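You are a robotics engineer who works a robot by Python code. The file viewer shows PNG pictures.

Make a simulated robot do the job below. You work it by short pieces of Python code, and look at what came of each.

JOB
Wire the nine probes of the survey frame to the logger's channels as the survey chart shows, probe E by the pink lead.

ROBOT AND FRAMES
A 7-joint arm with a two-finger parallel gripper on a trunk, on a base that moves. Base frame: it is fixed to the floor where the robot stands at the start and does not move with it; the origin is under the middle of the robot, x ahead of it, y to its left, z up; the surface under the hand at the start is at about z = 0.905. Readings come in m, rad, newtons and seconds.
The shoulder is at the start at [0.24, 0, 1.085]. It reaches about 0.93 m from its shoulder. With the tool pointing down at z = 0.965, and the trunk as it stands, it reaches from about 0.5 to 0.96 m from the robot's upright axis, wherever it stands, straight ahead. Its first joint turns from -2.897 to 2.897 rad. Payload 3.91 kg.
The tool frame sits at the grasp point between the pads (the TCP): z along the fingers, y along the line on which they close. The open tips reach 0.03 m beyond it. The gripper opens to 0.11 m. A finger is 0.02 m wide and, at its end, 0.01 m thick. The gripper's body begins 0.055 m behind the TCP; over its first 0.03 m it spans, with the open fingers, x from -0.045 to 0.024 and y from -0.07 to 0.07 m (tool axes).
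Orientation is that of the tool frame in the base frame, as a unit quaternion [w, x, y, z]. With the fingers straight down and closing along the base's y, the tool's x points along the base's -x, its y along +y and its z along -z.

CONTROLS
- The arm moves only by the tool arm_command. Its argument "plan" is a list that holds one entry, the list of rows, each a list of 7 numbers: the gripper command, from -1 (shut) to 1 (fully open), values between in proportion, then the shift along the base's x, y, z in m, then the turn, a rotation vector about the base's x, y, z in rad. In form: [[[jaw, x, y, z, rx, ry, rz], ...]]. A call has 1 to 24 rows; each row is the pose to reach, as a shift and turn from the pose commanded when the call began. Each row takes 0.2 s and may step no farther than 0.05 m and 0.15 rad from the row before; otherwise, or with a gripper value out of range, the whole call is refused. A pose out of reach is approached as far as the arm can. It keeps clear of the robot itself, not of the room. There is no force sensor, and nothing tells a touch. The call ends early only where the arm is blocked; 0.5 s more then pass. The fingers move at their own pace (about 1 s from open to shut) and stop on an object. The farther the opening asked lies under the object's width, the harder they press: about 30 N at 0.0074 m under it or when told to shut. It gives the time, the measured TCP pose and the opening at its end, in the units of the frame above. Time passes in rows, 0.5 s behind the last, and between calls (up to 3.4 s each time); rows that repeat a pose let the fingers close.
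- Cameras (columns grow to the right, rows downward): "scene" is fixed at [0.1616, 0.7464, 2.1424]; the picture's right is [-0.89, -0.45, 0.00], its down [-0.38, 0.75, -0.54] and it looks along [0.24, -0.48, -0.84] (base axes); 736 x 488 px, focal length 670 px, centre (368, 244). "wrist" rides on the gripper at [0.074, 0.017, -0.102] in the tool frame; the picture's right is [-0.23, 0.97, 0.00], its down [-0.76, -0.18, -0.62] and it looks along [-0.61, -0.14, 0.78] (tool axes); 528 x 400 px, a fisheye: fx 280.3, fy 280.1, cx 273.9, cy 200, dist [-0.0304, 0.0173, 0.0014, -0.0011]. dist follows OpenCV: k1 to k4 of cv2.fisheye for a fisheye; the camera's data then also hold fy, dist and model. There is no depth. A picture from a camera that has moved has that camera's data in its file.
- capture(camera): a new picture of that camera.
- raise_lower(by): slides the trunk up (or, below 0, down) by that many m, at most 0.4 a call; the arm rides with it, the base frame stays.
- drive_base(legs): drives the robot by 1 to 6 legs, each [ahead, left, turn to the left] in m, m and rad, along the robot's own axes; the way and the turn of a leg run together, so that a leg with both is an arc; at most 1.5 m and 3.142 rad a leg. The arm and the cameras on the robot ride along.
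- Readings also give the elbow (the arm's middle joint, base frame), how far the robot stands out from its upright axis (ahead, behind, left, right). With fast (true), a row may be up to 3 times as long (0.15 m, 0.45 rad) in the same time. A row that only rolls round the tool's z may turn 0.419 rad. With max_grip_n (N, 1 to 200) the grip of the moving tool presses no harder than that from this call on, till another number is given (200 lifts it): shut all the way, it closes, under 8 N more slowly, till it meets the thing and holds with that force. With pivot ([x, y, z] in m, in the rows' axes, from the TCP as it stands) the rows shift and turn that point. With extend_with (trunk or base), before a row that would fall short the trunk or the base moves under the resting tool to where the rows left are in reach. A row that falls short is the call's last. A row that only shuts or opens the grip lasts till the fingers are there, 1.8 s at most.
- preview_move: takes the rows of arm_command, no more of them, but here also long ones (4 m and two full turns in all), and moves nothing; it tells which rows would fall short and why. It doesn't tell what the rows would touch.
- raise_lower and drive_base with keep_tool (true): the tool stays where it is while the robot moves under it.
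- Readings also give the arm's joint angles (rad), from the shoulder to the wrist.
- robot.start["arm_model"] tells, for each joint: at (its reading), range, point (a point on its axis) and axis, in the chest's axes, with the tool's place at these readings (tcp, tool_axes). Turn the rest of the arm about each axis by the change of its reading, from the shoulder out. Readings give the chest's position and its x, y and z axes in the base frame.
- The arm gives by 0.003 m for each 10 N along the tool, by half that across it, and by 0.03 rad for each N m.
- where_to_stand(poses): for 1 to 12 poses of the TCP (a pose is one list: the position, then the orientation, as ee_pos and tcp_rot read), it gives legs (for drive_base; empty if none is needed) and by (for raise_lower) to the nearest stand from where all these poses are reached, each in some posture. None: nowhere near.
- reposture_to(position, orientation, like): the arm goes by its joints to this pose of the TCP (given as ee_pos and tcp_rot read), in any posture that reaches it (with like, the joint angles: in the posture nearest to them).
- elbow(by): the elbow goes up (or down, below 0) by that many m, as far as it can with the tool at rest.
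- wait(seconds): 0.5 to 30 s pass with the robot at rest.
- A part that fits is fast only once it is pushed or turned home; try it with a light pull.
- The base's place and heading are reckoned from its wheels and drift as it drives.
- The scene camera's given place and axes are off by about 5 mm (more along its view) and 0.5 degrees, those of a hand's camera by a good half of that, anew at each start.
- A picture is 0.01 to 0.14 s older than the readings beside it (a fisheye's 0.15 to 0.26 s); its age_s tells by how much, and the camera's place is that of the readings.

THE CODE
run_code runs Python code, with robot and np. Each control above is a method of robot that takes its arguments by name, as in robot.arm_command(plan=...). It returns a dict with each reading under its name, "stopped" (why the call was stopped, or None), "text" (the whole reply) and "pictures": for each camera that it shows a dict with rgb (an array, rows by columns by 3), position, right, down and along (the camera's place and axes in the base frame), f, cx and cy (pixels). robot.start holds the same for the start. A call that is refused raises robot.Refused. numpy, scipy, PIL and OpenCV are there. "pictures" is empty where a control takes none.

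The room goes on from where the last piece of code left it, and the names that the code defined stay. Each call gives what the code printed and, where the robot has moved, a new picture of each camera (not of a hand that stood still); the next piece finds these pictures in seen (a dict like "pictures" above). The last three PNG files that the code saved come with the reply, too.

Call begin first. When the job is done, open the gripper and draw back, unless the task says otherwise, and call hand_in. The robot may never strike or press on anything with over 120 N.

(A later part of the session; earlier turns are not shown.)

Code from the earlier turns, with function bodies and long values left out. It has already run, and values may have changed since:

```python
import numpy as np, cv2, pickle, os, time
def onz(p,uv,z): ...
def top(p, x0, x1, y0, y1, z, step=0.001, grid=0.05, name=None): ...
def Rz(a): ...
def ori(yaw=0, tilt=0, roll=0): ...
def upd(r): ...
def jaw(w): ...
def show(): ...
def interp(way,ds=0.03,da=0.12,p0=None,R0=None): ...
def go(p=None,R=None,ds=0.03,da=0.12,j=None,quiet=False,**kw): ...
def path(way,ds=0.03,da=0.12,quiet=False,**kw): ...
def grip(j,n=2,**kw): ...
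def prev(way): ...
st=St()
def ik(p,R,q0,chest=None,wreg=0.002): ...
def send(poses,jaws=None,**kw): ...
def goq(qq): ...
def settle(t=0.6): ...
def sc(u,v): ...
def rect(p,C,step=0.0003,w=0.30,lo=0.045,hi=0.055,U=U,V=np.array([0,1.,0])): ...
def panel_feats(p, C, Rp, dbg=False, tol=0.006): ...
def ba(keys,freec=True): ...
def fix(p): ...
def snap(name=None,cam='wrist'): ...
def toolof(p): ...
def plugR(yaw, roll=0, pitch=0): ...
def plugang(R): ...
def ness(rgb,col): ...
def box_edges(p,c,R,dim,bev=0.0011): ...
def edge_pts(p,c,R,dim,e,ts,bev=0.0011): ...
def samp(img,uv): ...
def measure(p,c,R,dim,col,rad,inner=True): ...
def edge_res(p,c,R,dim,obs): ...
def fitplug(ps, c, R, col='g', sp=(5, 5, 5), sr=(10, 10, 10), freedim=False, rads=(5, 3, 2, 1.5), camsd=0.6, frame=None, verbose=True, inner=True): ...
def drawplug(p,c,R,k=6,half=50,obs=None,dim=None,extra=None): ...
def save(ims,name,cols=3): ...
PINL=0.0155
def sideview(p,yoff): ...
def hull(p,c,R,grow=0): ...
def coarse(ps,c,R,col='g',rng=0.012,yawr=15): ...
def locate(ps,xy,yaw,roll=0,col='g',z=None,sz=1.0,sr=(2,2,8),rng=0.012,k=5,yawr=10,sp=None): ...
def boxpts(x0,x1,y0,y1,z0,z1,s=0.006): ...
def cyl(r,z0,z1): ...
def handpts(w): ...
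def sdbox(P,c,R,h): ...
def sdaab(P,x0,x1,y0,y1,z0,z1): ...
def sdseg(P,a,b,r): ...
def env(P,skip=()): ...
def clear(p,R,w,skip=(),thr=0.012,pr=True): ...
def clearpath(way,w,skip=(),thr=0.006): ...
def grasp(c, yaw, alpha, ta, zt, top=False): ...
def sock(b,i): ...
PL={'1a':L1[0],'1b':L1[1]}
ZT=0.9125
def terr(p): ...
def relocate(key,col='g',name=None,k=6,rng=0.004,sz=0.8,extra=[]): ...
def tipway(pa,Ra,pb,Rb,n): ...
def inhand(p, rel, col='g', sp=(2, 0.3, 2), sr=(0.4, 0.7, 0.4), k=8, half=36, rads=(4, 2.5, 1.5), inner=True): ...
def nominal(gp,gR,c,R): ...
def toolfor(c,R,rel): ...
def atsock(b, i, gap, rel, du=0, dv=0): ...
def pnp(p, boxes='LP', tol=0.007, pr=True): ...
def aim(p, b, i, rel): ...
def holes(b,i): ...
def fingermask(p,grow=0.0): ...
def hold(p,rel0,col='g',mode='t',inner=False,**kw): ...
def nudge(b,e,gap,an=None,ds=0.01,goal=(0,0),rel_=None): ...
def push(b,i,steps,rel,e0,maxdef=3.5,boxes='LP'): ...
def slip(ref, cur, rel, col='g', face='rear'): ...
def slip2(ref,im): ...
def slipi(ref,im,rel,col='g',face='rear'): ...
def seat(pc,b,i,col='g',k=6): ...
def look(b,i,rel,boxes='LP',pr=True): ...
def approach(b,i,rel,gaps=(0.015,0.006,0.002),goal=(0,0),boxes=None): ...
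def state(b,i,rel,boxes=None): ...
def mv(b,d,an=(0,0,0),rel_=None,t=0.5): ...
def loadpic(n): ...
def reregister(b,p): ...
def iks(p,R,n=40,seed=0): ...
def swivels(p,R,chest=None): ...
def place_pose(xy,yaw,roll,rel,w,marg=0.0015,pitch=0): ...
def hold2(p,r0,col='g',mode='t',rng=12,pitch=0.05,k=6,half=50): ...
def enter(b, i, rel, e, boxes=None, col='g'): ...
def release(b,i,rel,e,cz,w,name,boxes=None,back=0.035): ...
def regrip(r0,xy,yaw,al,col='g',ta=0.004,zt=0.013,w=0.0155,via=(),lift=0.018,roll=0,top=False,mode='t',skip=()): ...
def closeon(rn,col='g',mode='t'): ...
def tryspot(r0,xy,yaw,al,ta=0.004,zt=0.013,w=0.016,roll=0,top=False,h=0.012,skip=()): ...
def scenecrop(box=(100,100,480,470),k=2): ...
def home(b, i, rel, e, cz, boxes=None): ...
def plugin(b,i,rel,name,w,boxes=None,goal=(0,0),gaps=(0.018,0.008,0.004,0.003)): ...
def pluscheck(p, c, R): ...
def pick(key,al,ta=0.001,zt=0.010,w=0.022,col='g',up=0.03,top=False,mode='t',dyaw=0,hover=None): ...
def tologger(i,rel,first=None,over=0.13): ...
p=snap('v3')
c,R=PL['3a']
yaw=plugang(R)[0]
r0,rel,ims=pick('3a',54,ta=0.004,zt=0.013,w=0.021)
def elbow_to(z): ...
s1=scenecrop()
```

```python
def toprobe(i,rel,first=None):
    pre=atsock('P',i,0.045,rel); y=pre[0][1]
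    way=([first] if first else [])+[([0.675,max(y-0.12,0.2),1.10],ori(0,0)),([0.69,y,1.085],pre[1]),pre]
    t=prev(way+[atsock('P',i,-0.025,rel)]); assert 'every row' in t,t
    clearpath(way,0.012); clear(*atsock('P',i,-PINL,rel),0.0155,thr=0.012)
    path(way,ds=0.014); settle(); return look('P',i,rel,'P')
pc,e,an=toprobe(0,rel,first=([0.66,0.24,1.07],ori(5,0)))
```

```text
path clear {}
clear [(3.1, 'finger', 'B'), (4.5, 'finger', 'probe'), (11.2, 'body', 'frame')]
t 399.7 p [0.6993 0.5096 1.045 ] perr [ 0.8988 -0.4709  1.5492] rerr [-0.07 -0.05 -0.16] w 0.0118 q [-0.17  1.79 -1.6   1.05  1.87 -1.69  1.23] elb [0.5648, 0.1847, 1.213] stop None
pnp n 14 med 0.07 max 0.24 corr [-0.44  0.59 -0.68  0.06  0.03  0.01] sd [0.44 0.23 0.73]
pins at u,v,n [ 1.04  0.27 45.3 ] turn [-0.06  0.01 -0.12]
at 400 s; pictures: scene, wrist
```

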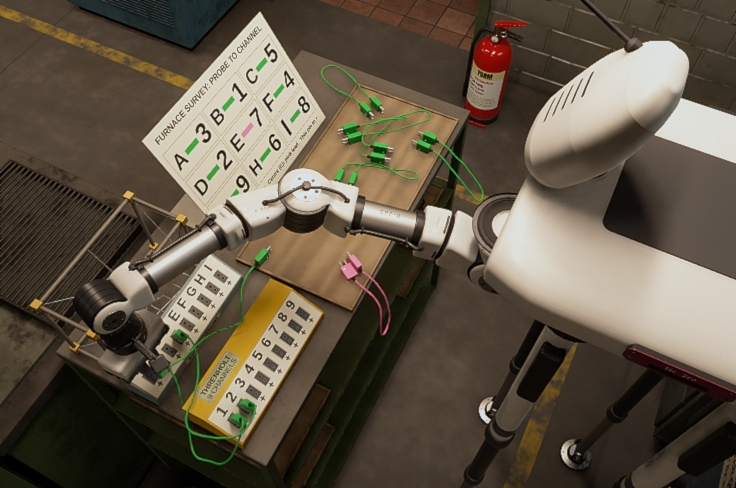

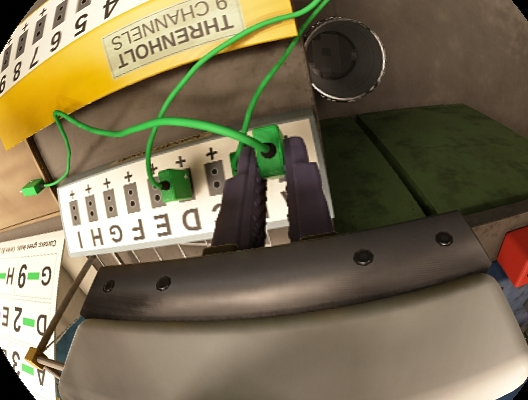

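```python
def approach(b,i,rel,gaps=(0.015,0.006,0.002),goal=(0,0),boxes=None):
    boxes=boxes or b
    pc,e,an=look(b,i,rel,boxes,pr=False)
    for k,g in enumerate(gaps):
        assert 'corr' in pc
        gn=1.0 if k==0 else 0.55; ee=np.array([goal[0]+(e[0]-goal[0])*gn,goal[1]+(e[1]-goal[1])*gn,e[2]])
        nudge(b,ee,g,an if k==0 else None,goal=goal,rel_=rel,ds=0.008); pc,e,an=look(b,i,rel,boxes,pr=(k==len(gaps)-1))
    return pc,e
ok,ims=plugin('P',0,rel,'A',0.0155,gaps=(0.02,0.012,0.007,0.003))
save(ims,'a.png')
```

```text
pins at u,v,n [ 1.04  0.27 45.25] turn [-0.08  0.01 -0.13]
pins at u,v,n [ 0.34  0.06 19.11] turn [-0.14  0.12 -0.13]
pins at u,v,n [-0.4  -0.02 12.63] turn [-0.08  0.11 -0.1 ]
pins at u,v,n [-0.22 -0.17  7.26] turn [-0.05  0.11 -0.11]
pnp n 15 med 0.07 max 0.36 corr [0.08 1.97 0.26 0.02 0.1  0.03] sd [0.32 0.21 0.61]
pins at u,v,n [-0.25 -0.03  2.83] turn [-0.14  0.05 -0.11]
cmd -0.1 at [-0.3  0.7  0.4] turn [-0.05  0.1  -0.09] lag 0.51 w 0.0118 meas n 0.8
cmd -3.1 at [-0.26  0.29 -2.77] turn [-0.05  0.02 -0.12] lag 0.29 w 0.0118 meas n -0.2
cmd -6.0 at [-0.23  0.37 -4.33] turn [ 0.08  0.06 -0.11] lag 1.67 w 0.0118 meas n 1.0
cmd -8.5 at [-0.18  0.46 -6.76] turn [ 0.13  0.13 -0.14] lag 1.74 w 0.0118 meas n 0.8
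cmd -11.0 at [-0.11  0.3  -8.82] turn [ 0.05  0.36 -0.11] lag 2.18 w 0.0118 meas n 2.6
cmd -13.5 at [-0.08  0.39 -9.69] turn [ 0.17  0.44 -0.11] lag 3.81 w 0.0118 meas n 2.7
cmd -16.0 at [ -0.21   0.31 -10.94] turn [ 0.14  0.47 -0.07] lag 5.06 w 0.0118 meas n 5.0
cmd -18.0 at [ -0.09   0.27 -14.43] turn [ 0.14  0.33 -0.11] lag 3.57 w 0.0118 meas n 2.1
cmd -20.5 at [ -0.02   0.31 -14.94] turn [ 0.15  0.42 -0.11] lag 5.56 w 0.0118 meas n 5.2
cmd -22.5 at [ -0.06   0.32 -14.88] turn [ 0.19  0.43 -0.06] lag 7.62 w 0.0118 meas n 7.2
cmd -13.6 at [  0.05   0.41 -14.63] turn [ 0.24  0.14 -0.22] lag -1.04 w 0.0118 meas n -1.5
cmd -14.9 at [  0.07   0.39 -14.69] turn [ 0.24  0.09 -0.24] lag 0.20 w 0.0118 meas n -0.2
open 0.0162
pnp n 15 med 0.12 max 0.41 corr [ 0.51  1.59 -1.19  0.08  0.08 -0.04] sd [0.43 0.22 0.73]
seat P 0 out by mm 3.51 n 76
at 422 s; pictures: scene, wrist, a.png
```

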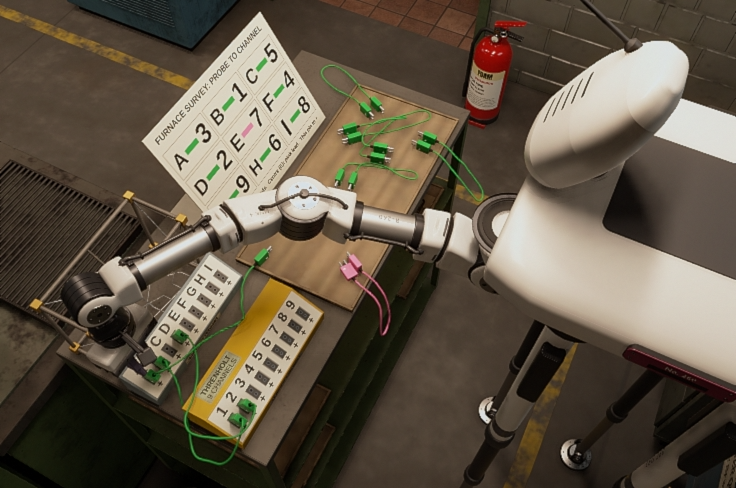

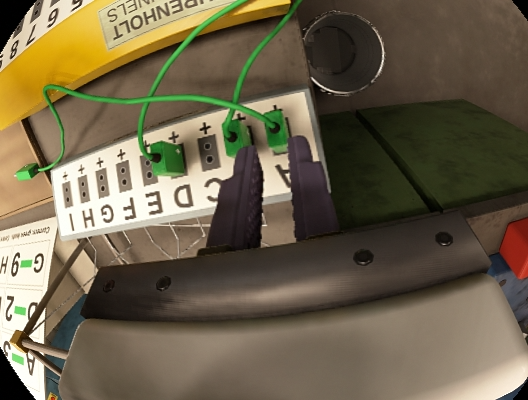

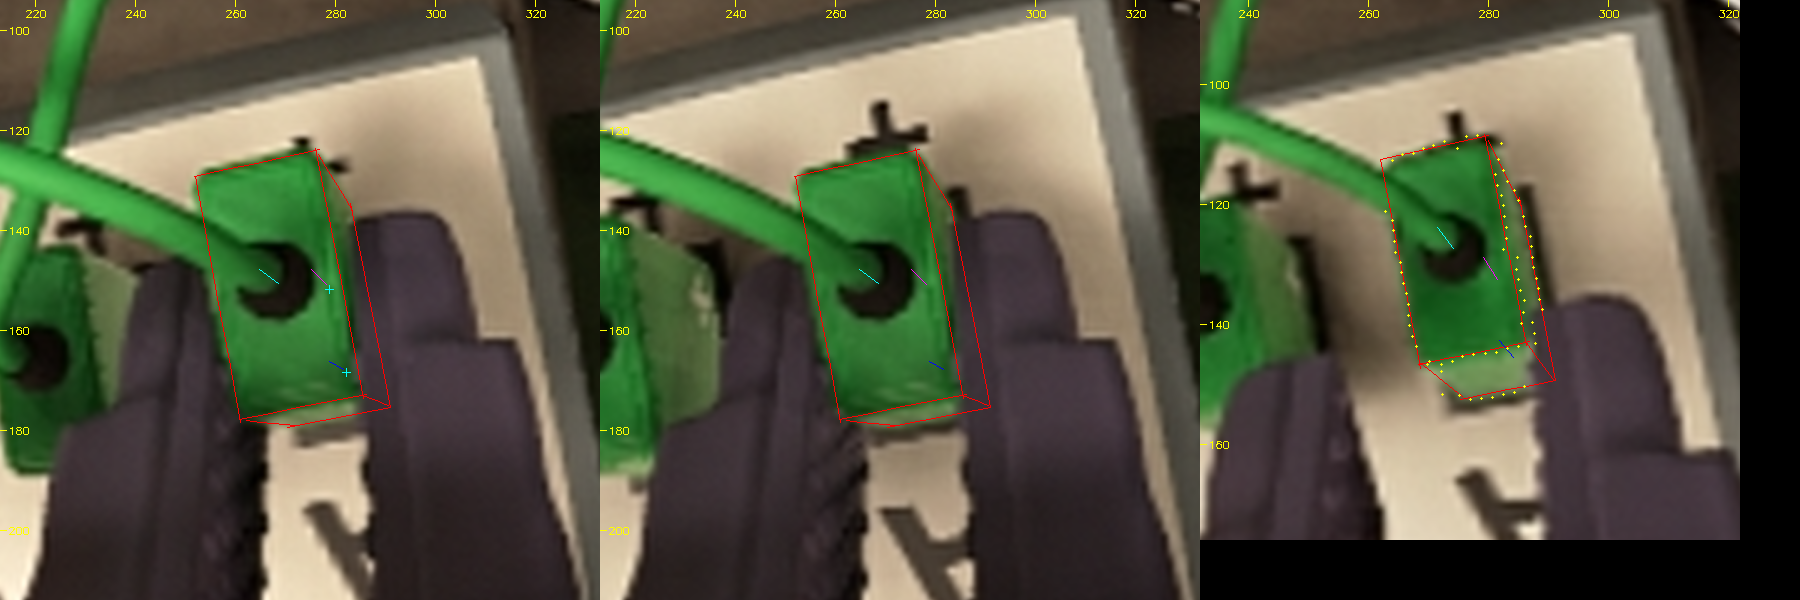

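```python
def viewmate(key,px=None,xy=None,yaw=-90,col='g',roll=0,vyaw=0):
    if xy is None: xy=onz(seen['scene'],[px],ZT+0.012)[0][:2]
    d=Rz(vyaw)@[1,0,0]
    go([xy[0]-0.02*d[0],xy[1]-0.02*d[1]-0.01,1.01],ori(vyaw,10),j=jaw(0.07),quiet=True); settle(); p=snap('mate')
    c,R,im=locate([p],xy,yaw,roll,col,rng=0.014,yawr=20,sr=(4,6,8),sz=2,k=6); PL[key]=(c,R); pluscheck(p,c,R); return im
go(st.cp+[-0.01,0,0.05],quiet=True); go([0.67,0.28,1.11],ori(0,0),quiet=True); elbow_to(1.25)
im=viewmate('3b',px=[263,257],yaw=-95); save(im,'a.png')
c,R=PL['3b']; yaw=plugang(R)[0]
for al in (20,26,30,34):
    g=grasp(c,yaw,al,0.001,ZT+0.010); print(al,prev([(g[0]+[0,0,0.06],ori(yaw/2,0)),(g[0]+[0,0,0.03],g[1]),g])[:120],end=' '); clear(*g,0.022,skip=['3b'],thr=0.02)
```

```text
elbow [0.5394, -0.0488, 1.2568] None q [ 0.52  1.88 -1.36  1.75  1.92 -1.71  1.29]
plug [0.6942 0.1822 0.9268] yaw,roll,pitch [-98.9   0.2   0.7] n [95] med 0.11 sd [0.09 0.34 0.55 0.39 0.56 0.51]
plus: thin side 82 thick side 18 (view 32 deg) OK
20 every row is in reach clear [(4.3, 'finger', 'rim'), (6.6, 'finger', 'tray'), (12.6, 'finger', 'table'), (17.7, 'body', 'logger')]
26 every row is in reach clear [(4.1, 'finger', 'rim'), (5.6, 'finger', 'tray'), (11.6, 'finger', 'table'), (11.9, 'body', 'logger'), (14.8, 'body', 'probe')]
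30 every row is in reach clear [(3.8, 'finger', 'rim'), (5.0, 'finger', 'tray'), (7.6, 'body', 'logger'), (10.8, 'body', 'probe'), (11.0, 'finger', 'table')]
34 every row is in reach clear [(3.1, 'body', 'logger'), (3.8, 'finger', 'rim'), (4.4, 'finger', 'tray'), (6.5, 'body', 'probe'), (10.4, 'finger', 'table'), (13.8, 'cam', 'probe'), (18.4, 'finger', 'probe')]
at 428 s; pictures: scene, wrist, a.png
```

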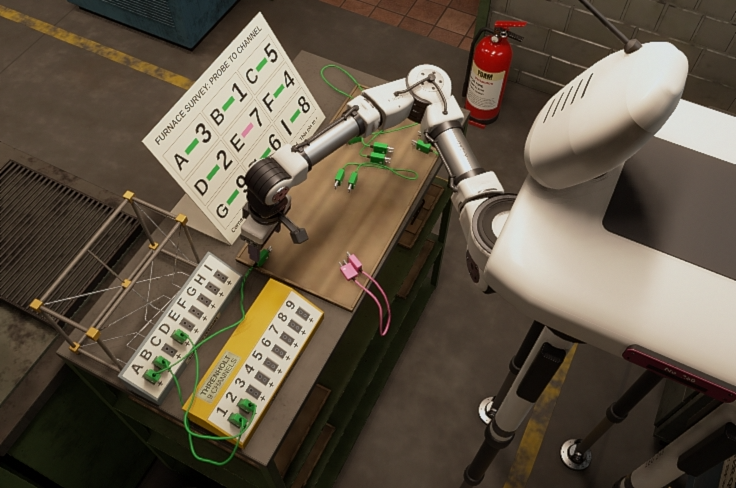

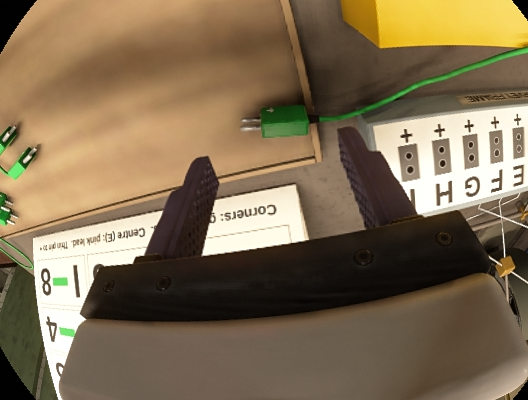

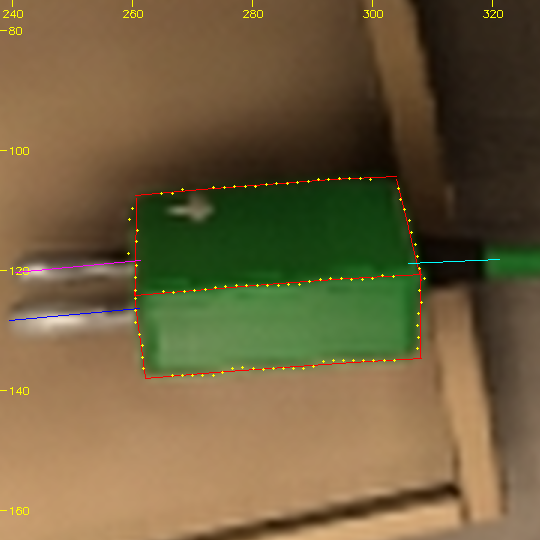

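```python
go([0.69,0.18,1.01],ori(-55,5),quiet=True)
r0,rel,ims=pick('3b',28,w=0.022,dyaw=5)
go(st.cp+[-0.005,0.005,0.06],ds=0.015); settle(); p=snap(); rel,im=hold2(p,r0,rng=5); PL.pop('3b')
save(ims+[im],'a.png',2)
```

```text
plug [0.6945 0.18   0.9245] yaw,roll,pitch [-99.6   1.   -1.3] n [98] med 0.24 sd [0.5  0.05 0.4  0.24 0.46 0.19]
clear [(5.3, 'finger', 'tray'), (7.3, 'finger', 'rim')]
t 433.9 p [0.6967 0.192  0.9503] perr [ 2.3088 -2.1723  1.3116] rerr [-0.02 -0.06 -0.27] w 0.022 q [ 0.44  1.82 -1.8   1.74  1.67 -1.78  2.9 ] elb [0.5597, -0.0291, 1.2173] stop None
width 0.0118
in hand: shift a,w,t [-0.87  0.18 -0.18] turn [0.01 0.   0.01] n 52 med 0.26 c [ 0.6  0.2 27.2]
   total shift [-0.87  0.18 -0.18]
t 437.6 p [0.6901 0.1983 1.0098] perr [ 0.7088 -0.8723  0.8116] rerr [ 0.05 -0.25 -0.05] w 0.0118 q [ 0.46  1.92 -1.72  1.75  1.76 -1.84  2.88] elb [0.5469, -0.0268, 1.251] stop None
in hand: shift a,w,t [-1.09  0.28  0.04] turn [-0.01  0.01  0.01] n 61 med 0.15 c [ 0.8 -0.  27. ]
   total shift [-1.09  0.28  0.04]
at 438 s; pictures: scene, wrist, a.png
```

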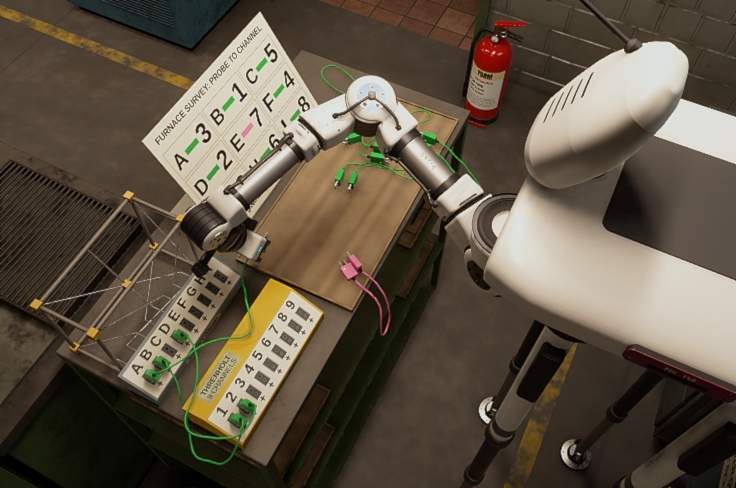

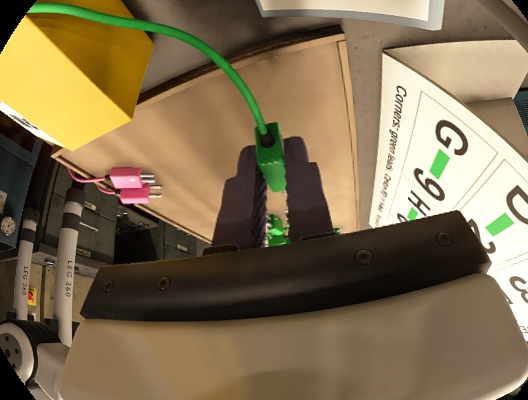

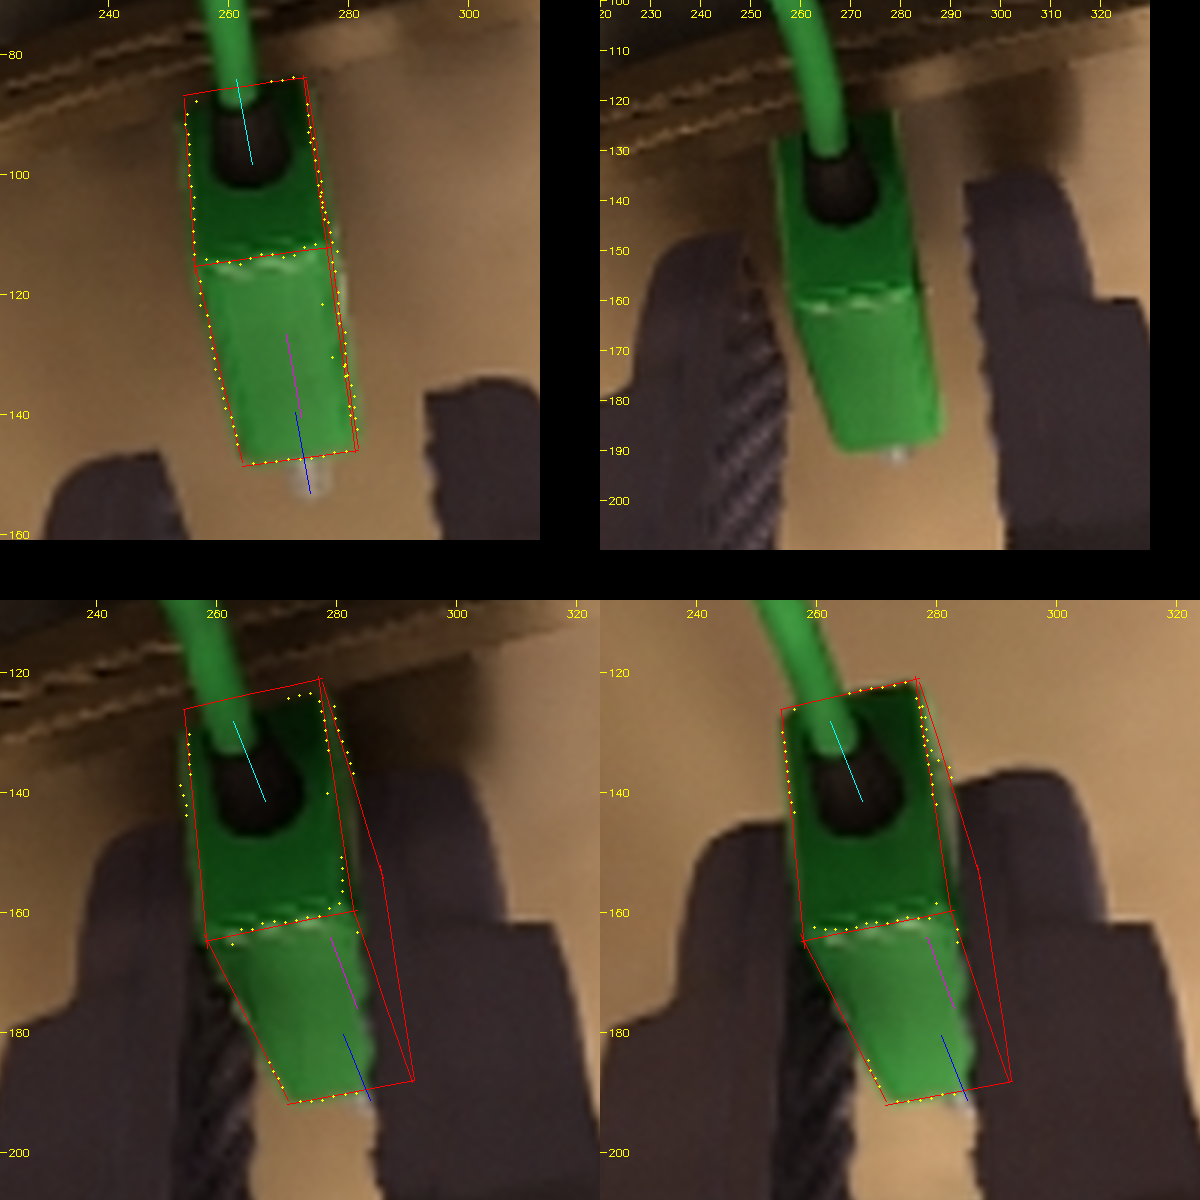

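```python
pc,e,an=tologger(2,rel,first=([0.63,0.24,1.09],ori(-70,5)),over=0.17)
```

```text
path clear {}
clear [(5.2, 'finger', 'logger'), (5.3, 'finger', 'ch2')]
t 446.5 p [0.5192 0.4461 1.0464] perr [ 1.1251 -2.4966  1.1157] rerr [ 0.18  0.13 -0.23] w 0.0117 q [ 0.08  1.52 -1.32  1.64  2.11 -1.78  1.7 ] elb [0.5865, 0.0954, 1.1306] stop None
pnp n 7 med 0.1 max 0.19 corr [ 0.04  0.51 -1.39 -0.03  0.02  0.07] sd [0.44 0.42 0.97]
pins at u,v,n [ 0.95 -1.39 47.94] turn [-0.12  0.09 -0.14]
at 447 s; pictures: scene, wrist
```

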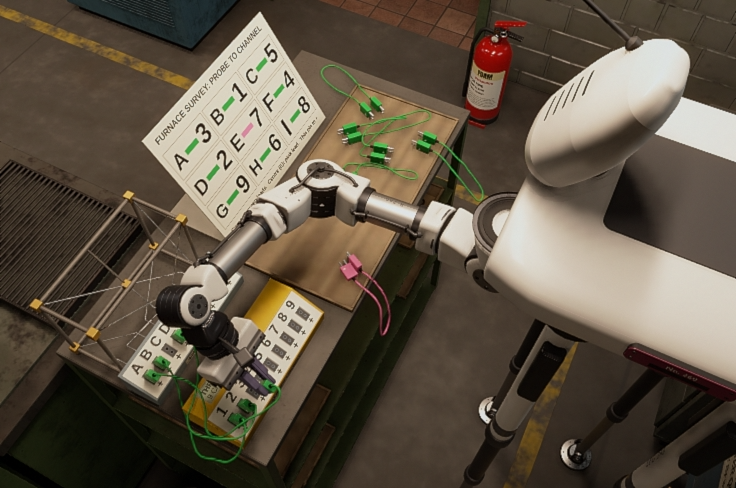

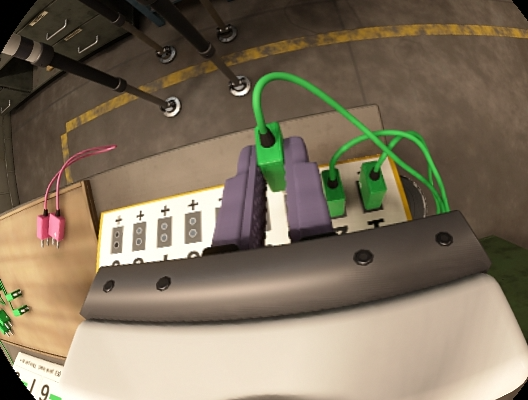

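```python
ok,ims=plugin('L',2,rel,'ch3',0.0165,goal=(-0.3,-0.2),gaps=(0.02,0.012,0.007,0.003))
save(ims,'a.png')
```

```text
pins at u,v,n [ 0.94 -1.4  47.93] turn [-0.12  0.09 -0.13]
pins at u,v,n [ 0.21  0.05 20.77] turn [-0.18  0.08 -0.15]
pins at u,v,n [-0.71 -0.05 11.81] turn [-0.14  0.1  -0.13]
pins at u,v,n [-0.16 -0.29  6.73] turn [-0.13  0.14 -0.2 ]
pnp n 10 med 0.05 max 0.14 corr [-0.31 -0.05 -0.37 -0.    0.04 -0.  ] sd [0.24 0.2  0.68]
pins at u,v,n [ 0.16 -0.21  3.01] turn [-0.11  0.08 -0.17]
cmd 0.0 at [0.03 0.38 0.17] turn [-0.15  0.12 -0.13] lag 0.17 w 0.0117 meas n -0.5
cmd -3.0 at [ 0.44  1.21 -1.26] turn [-0.04  0.23 -0.23] lag 1.74 w 0.0117 meas n -0.0
cmd -6.0 at [-0.37 -0.28 -4.44] turn [-0.38  0.19 -0.01] lag 1.56 w 0.0117 meas n 0.5
cmd -8.5 at [-0.37 -0.38 -6.17] turn [-0.31  0.4   0.  ] lag 2.33 w 0.0117 meas n 1.8
cmd -11.0 at [-0.38 -0.36 -9.34] turn [-0.11  0.22 -0.03] lag 1.66 w 0.0117 meas n -0.0
cmd -13.5 at [-0.23 -0.1  -9.97] turn [ 0.08  0.42 -0.05] lag 3.53 w 0.0117 meas n 1.6
cmd -16.0 at [ -0.26  -0.13 -11.28] turn [-0.1   0.64  0.21] lag 4.72 w 0.0117 meas n 3.4
cmd -18.0 at [ -0.34  -0.2  -14.27] turn [-0.15  0.64  0.23] lag 3.73 w 0.0117 meas n 2.6
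cmd -20.5 at [ -0.32  -0.2  -15.6 ] turn [0.01 0.65 0.14] lag 4.90 w 0.0117 meas n 3.4
cmd -22.5 at [ -0.36  -0.21 -15.68] turn [0.04 0.7  0.13] lag 6.82 w 0.0117 meas n 5.4
cmd -24.5 at [ -0.37  -0.17 -15.65] turn [0.03 0.83 0.27] lag 8.85 w 0.0117 meas n 7.3
cmd -14.4 at [ -0.24  -0.18 -15.62] turn [-0.22  0.04  0.14] lag -1.27 w 0.0117 meas n -2.5
cmd -15.7 at [ -0.21  -0.18 -15.6 ] turn [-0.26  0.15  0.19] lag 0.05 w 0.0117 meas n -1.2
open 0.0166
pnp n 13 med 0.12 max 0.29 corr [-0.16  0.98  0.54  0.03  0.08 -0.06] sd [0.31 0.25 0.49]
seat L 2 out by mm 0.25 n 87
at 470 s; pictures: scene, wrist, a.png
```

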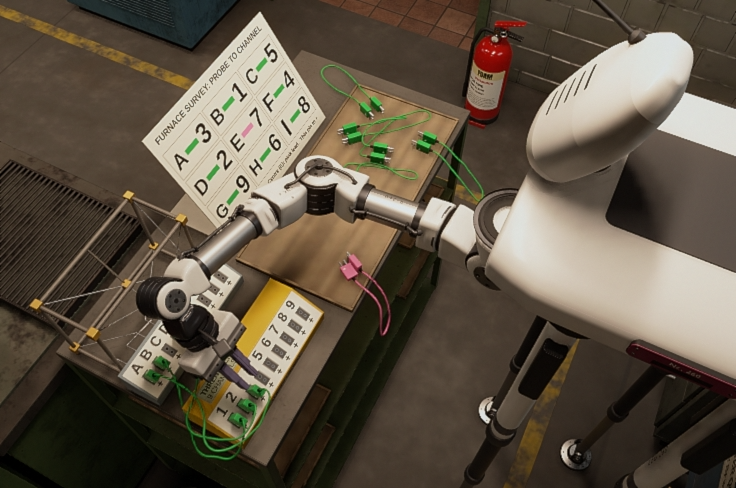

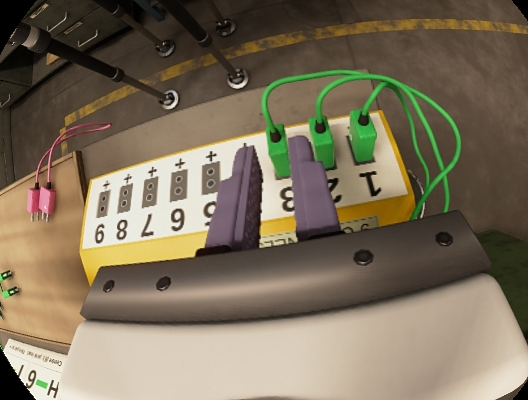

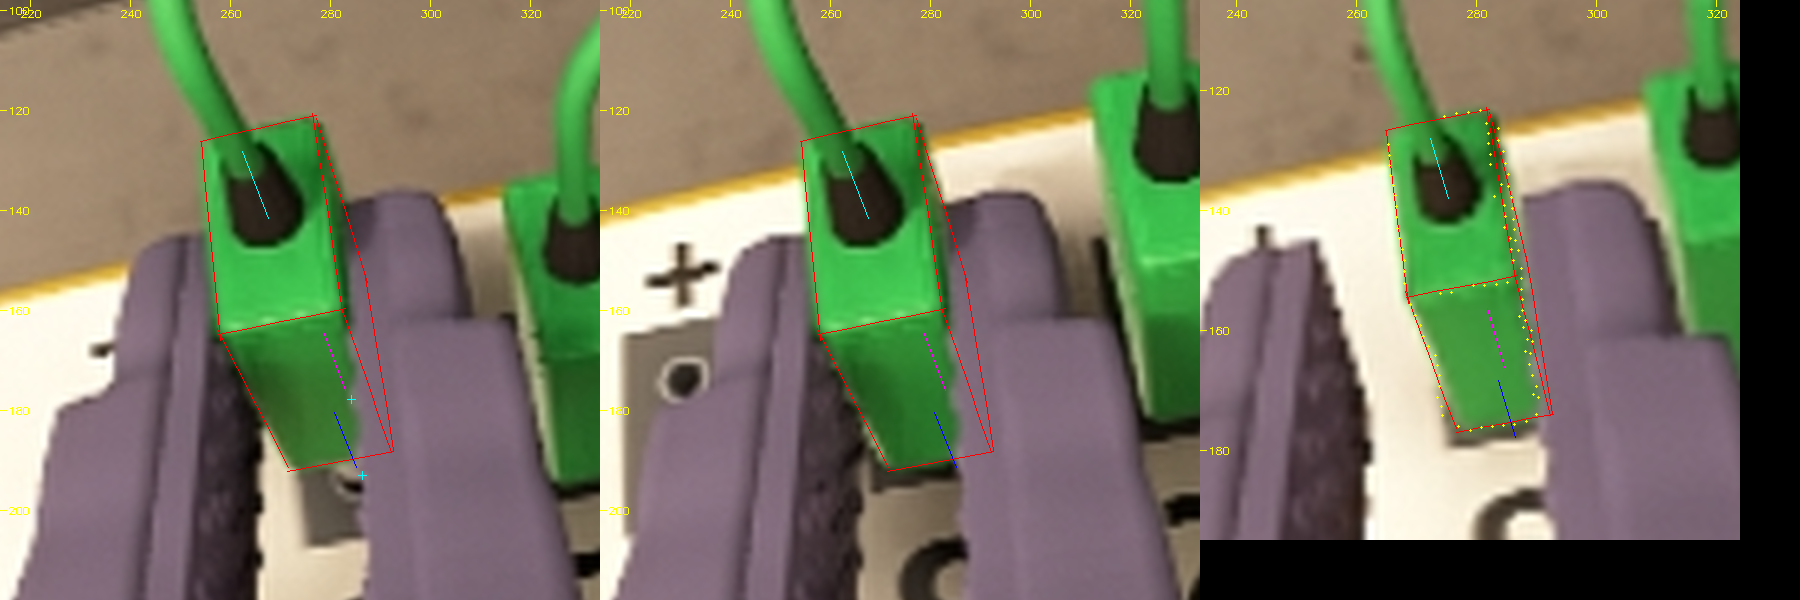

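```python
go(st.cp+[0,-0.02,0.06],quiet=True); go([0.60,0.15,1.10],ori(20,0),quiet=True); elbow_to(1.27); go([0.62,-0.13,1.04],ori(95,0),j=jaw(0.09)); settle(); p=snap('v4')
for k in ('4a','4b','7a','7b'):
    print(k,end=' '); c,R=PL[k]; c,R,im=locate([p],c[:2],plugang(R)[0],rng=0.006); PL[k]=(c,R)
c,R=PL['4a']; yaw=plugang(R)[0]
for al in (50,52,54):
    g=grasp(c,yaw,al,0.004,ZT+0.013); print(al,prev([(g[0]+[0,0,0.03],g[1]),g])[:170],end=' '); clear(*g,0.022,skip=['4a'],thr=0.02)
top(p,0.46,0.76,-0.32,0.0,ZT+0.004,0.0003,grid=0.05,name='a.png');
```

```text
elbow [0.445, -0.1761, 1.2699] None q [ 0.98  1.87 -1.3   2.13  1.97 -1.64  0.87]
t 477.2 p [ 0.622  -0.1311  1.0424] perr [ 2.  -1.1  2.4] rerr [-0.01  0.16 -0.06] w 0.0901 q [ 1.49  1.66 -1.39  1.95  1.72 -1.71 -1.18] elb [0.2896, -0.2651, 1.1949] stop None
4a plug [ 0.6187 -0.0886  0.9243] yaw,roll,pitch [98.8 -0.1 -0.6] n [75] med 0.15 sd [0.46 0.11 0.78 0.37 0.86 0.41]
4b plug [ 0.6498 -0.0836  0.9254] yaw,roll,pitch [98.2  0.8  0.1] n [78] med 0.11 sd [0.42 0.18 0.73 0.39 0.78 0.38]
7a plug [ 0.5977 -0.1727  0.9249] yaw,roll,pitch [-167.4    0.7   -0.3] n [78] med 0.1 sd [0.13 0.12 0.71 0.32 0.71 0.45]
7b plug [ 0.6049 -0.204   0.9236] yaw,roll,pitch [-166.     0.6   -0.3] n [56] med 0.27 sd [0.35 0.38 0.72 1.97 1.96 0.46]
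50 every row is in reach clear [(4.3, 'finger', '4b'), (5.3, 'finger', 'tray'), (11.3, 'finger', 'table')]
52 every row is in reach clear [(4.0, 'finger', '4b'), (5.1, 'finger', 'tray'), (11.1, 'finger', 'table'), (18.1, 'cam', 'tray'), (19.8, 'cam', '8a')]
54 every row is in reach clear [(3.8, 'finger', '4b'), (4.9, 'finger', 'tray'), (10.9, 'finger', 'table'), (12.0, 'cam', 'tray'), (18.0, 'cam', 'table'), (18.9, 'cam', '8a'), (19.0, 'body', '7a')]
at 478 s; pictures: scene, wrist, a.png
```

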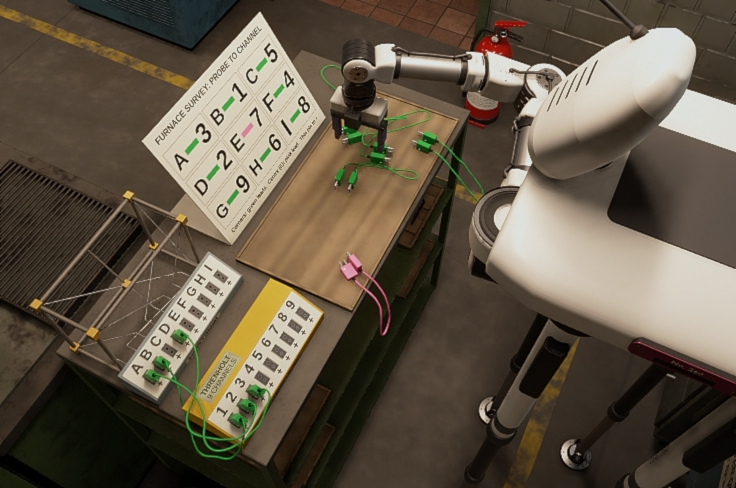

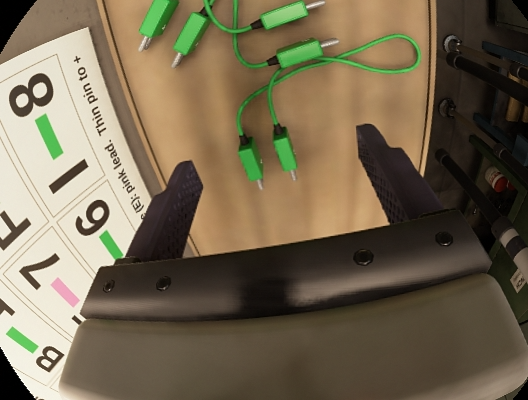

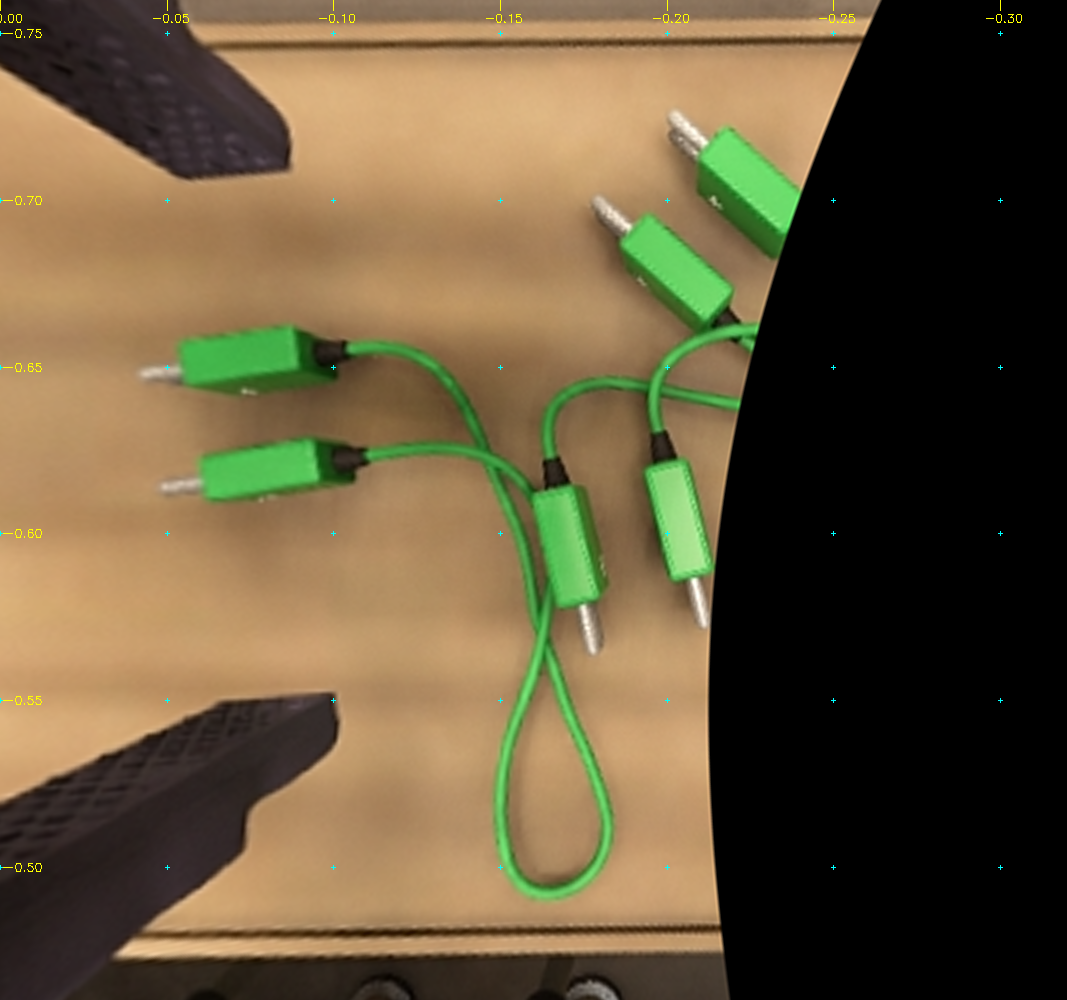

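```python
def keep_elbow(zmin=1.12,to=1.24):
    if st.r['elbow'][2]<zmin: elbow_to(to)
g=grasp(c,yaw,52,0.004,ZT+0.013)
for al in (18,35,52):
    go(g[0]+[0,0,0.05],ori(yaw,al),j=jaw(0.021)); keep_elbow()
r0,rel,ims=pick('4a',52,ta=0.004,zt=0.013,w=0.021)
for gp_ in (0.02,-PINL-0.003): clear(*atsock('P',5,gp_,rel),0.016,thr=0.02)
save(ims,'a.png')
```

```text
t 479.0 p [ 0.6238 -0.1106  0.9929] perr [ 2.1307 -2.6277 -1.0698] rerr [-0.23  0.25 -0.17] w 0.021 q [ 1.49  1.49 -1.42  1.87  1.84 -1.67 -1.32] elb [0.2916, -0.2662, 1.1276] stop None
t 480.1 p [ 0.6233 -0.1088  0.9948] perr [ 1.6307 -0.8277  0.8302] rerr [-0.07 -0.12 -0.11] w 0.021 q [ 1.49  1.4  -1.39  1.73  2.04 -1.71 -1.41] elb [0.2882, -0.2598, 1.0932] stop None
elbow [0.2862, -0.2581, 1.2324] None q [ 1.49  1.82 -1.76  1.73  2.41 -1.37 -1.67]
t 482.3 p [ 0.6246 -0.1085  0.9949] perr [ 2.9307 -0.5277  0.9302] rerr [-0.01  0.12 -0.2 ] w 0.021 q [ 1.49  1.65 -1.71  1.59  2.55 -1.54 -1.72] elb [0.2914, -0.2653, 1.1675] stop None
plug [ 0.6174 -0.0904  0.9248] yaw,roll,pitch [100.    1.   -0.3] n [108] med 0.16 sd [0.53 0.06 0.18 0.26 0.31 0.2 ]
clear [(4.7, 'finger', '4b'), (5.1, 'finger', 'tray')]
t 485.2 p [ 0.6215 -0.1107  0.9453] perr [ 1.9073 -1.2282  1.3302] rerr [-0.17  0.26 -0.18] w 0.021 q [ 1.48  1.59 -1.75  1.57  2.49 -1.53 -1.76] elb [0.2922, -0.2665, 1.1336] stop None
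width 0.0121
in hand: shift a,w,t [ 0.62  0.76 -0.16] turn [-0.   -0.01  0.01] n 54 med 0.23 c [ 1.   0.2 29.1]
   total shift [ 2.62  0.76 -0.16]
clear []
clear [(5.6, 'finger', 'probe'), (12.7, 'wrist', 'frame'), (15.2, 'body', 'frame')]
at 487 s; pictures: scene, wrist, a.png
```

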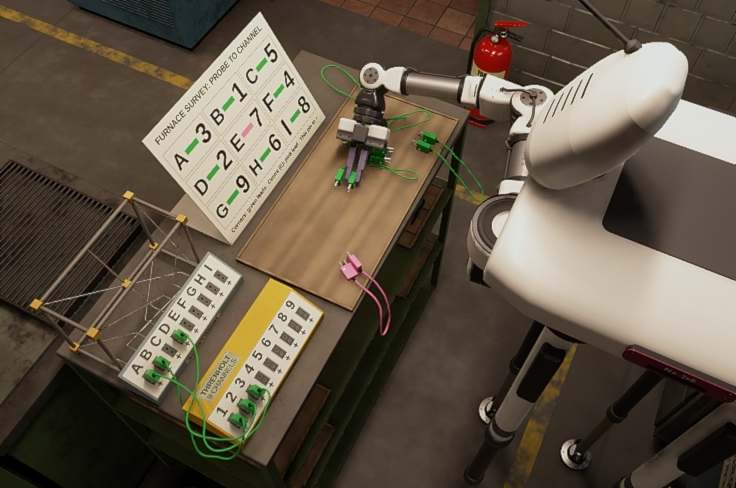

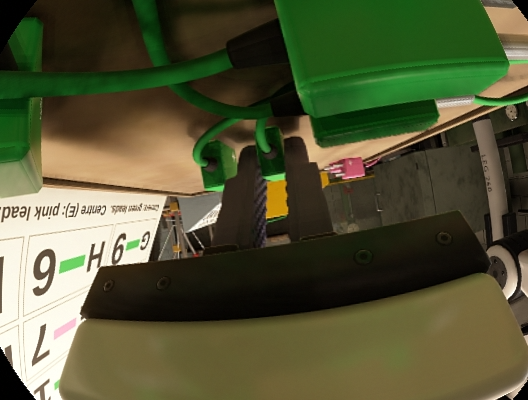

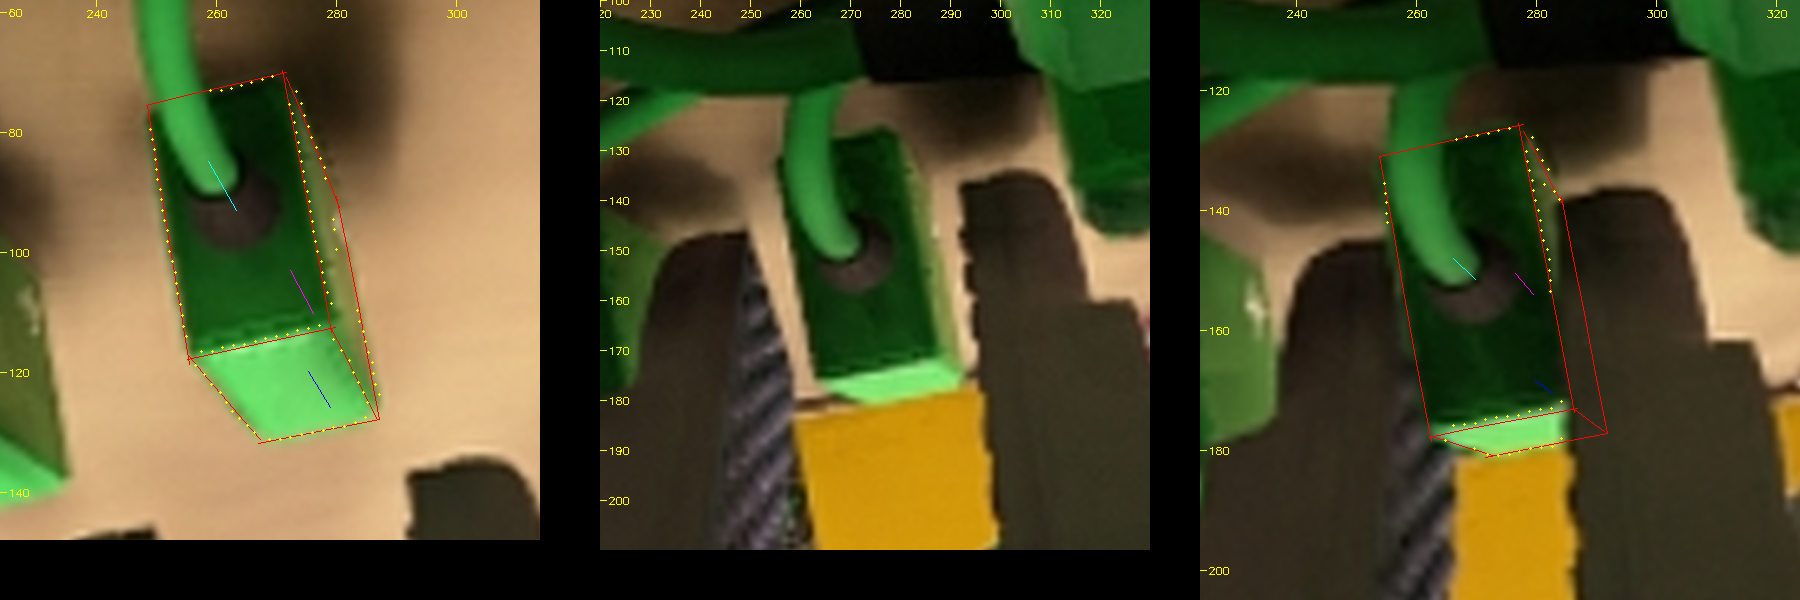

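```python
PL.pop('4a'); PL.pop('4b')
go(st.cp+[-0.004,0.012,0.04],ds=0.012,quiet=True)
path([([0.605,-0.02,1.01],ori(75,25)),([0.61,0.06,1.03],ori(40,8))],ds=0.012,da=0.08); keep_elbow(1.18); s1=scenecrop()
go([0.635,0.16,1.06],ori(10,0),ds=0.012,da=0.08); keep_elbow(1.18); s2=scenecrop()
pc,e,an=toprobe(5,rel)
save([s1,s2],'a.png')
```

```text
t 492.4 p [0.613  0.0599 1.0314] perr [ 3.  -0.1  1.4] rerr [ 0.    0.07 -0.15] w 0.0121 q [ 1.3   1.87 -1.41  2.23  1.87 -1.37  0.25] elb [0.3517, -0.2298, 1.2467] stop None
t 494.7 p [0.6378 0.1585 1.0615] perr [ 2.8 -1.5  1.5] rerr [ 0.09  0.24 -0.24] w 0.0121 q [ 0.91  1.9  -1.41  2.04  1.94 -1.56  0.98] elb [0.4611, -0.157, 1.2563] stop None
path clear {}
clear [(8.6, 'finger', 'probe')]
t 500.1 p [0.701  0.3598 1.0471] perr [ 2.5853 -0.6167  0.1756] rerr [ 0.16 -0.09 -0.28] w 0.0121 q [ 0.26  1.83 -1.56  1.47  1.96 -1.66  1.22] elb [0.5712, 0.0338, 1.2251] stop None
pnp n 12 med 0.13 max 0.33 corr [ 0.15  1.02 -0.94 -0.04 -0.02 -0.05] sd [0.34 0.31 0.2 ]
pins at u,v,n [ 1.6   0.11 43.78] turn [-0.08 -0.18 -0.42]
at 501 s; pictures: scene, wrist, a.png
```

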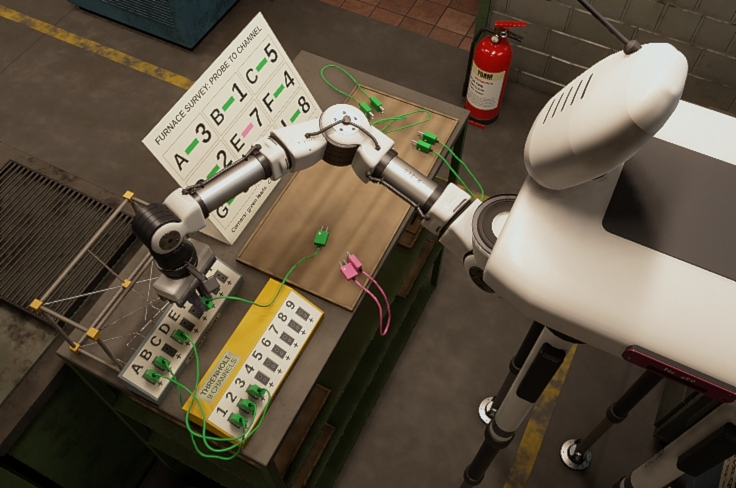

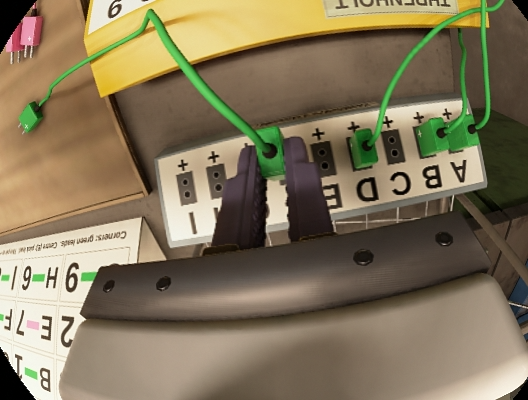

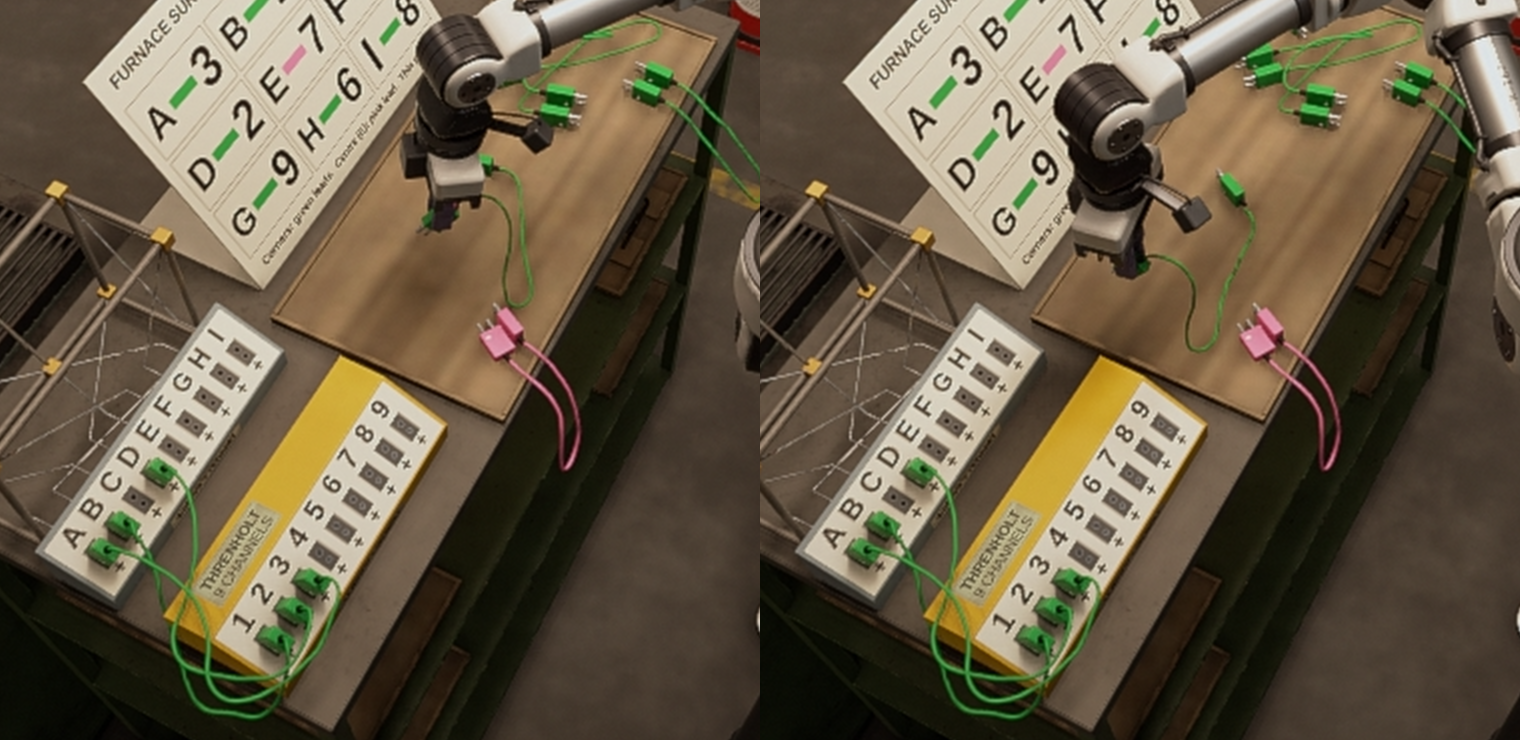

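```python
ok,ims=plugin('P',5,rel,'F',0.0165,gaps=(0.02,0.012,0.007,0.003))
save(ims,'a.png')
```

```text
pins at u,v,n [ 1.6   0.1  43.78] turn [-0.08 -0.18 -0.42]
pins at u,v,n [-0.2  -0.8  21.82] turn [-0.05  0.3   0.12]
pins at u,v,n [ 0.41  0.01 11.17] turn [-0.07  0.27  0.13]
pins at u,v,n [-0.36 -0.37  6.66] turn [-0.14  0.34  0.13]
pnp n 12 med 0.16 max 0.23 corr [ 0.37  1.36 -0.91 -0.04  0.01 -0.07] sd [0.21 0.2  0.14]
pins at u,v,n [0.4  0.59 3.38] turn [-0.07  0.25  0.12]
cmd 0.3 at [-0.35  0.95  0.03] turn [-0.03  0.35  0.13] lag -0.23 w 0.0121 meas n -0.6
cmd -2.9 at [-0.02  0.09 -3.24] turn [-0.14  0.34  0.15] lag -0.37 w 0.0121 meas n 0.3
cmd -6.0 at [-0.07  0.08 -5.08] turn [-0.15  0.33  0.16] lag 0.92 w 0.0121 meas n -0.4
cmd -8.5 at [-0.07  0.11 -7.56] turn [-0.18  0.31  0.15] lag 0.94 w 0.0121 meas n 0.3
cmd -11.0 at [-0.07  0.1  -9.3 ] turn [-0.27  0.49  0.19] lag 1.70 w 0.0121 meas n 1.3
cmd -13.5 at [ -0.03   0.11 -10.01] turn [-0.14  0.63  0.19] lag 3.49 w 0.0121 meas n 3.2
cmd -16.0 at [ -0.07   0.11 -11.6 ] turn [-0.15  0.59  0.2 ] lag 4.40 w 0.0121 meas n 3.1
cmd -18.5 at [ -0.09   0.09 -15.13] turn [-0.21  0.61  0.19] lag 3.37 w 0.0121 meas n 2.6
cmd -21.0 at [ -0.07   0.11 -15.51] turn [-0.18  0.65  0.23] lag 5.49 w 0.0121 meas n 4.6
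cmd -23.0 at [ -0.08   0.13 -15.52] turn [-0.18  0.64  0.25] lag 7.48 w 0.0121 meas n 6.6
cmd -14.2 at [ -0.05   0.1  -15.53] turn [-0.01  0.37  0.11] lag -1.31 w 0.0121 meas n -2.1
cmd -15.5 at [ -0.07   0.09 -15.54] turn [0.14 0.43 0.09] lag -0.02 w 0.0121 meas n -0.8
open 0.0169
pnp n 14 med 0.1 max 0.31 corr [-0.46  0.25  0.04 -0.02  0.01 -0.06] sd [0.33 0.3  0.16]
seat P 5 out by mm 1.64 n 82
at 523 s; pictures: scene, wrist, a.png
```

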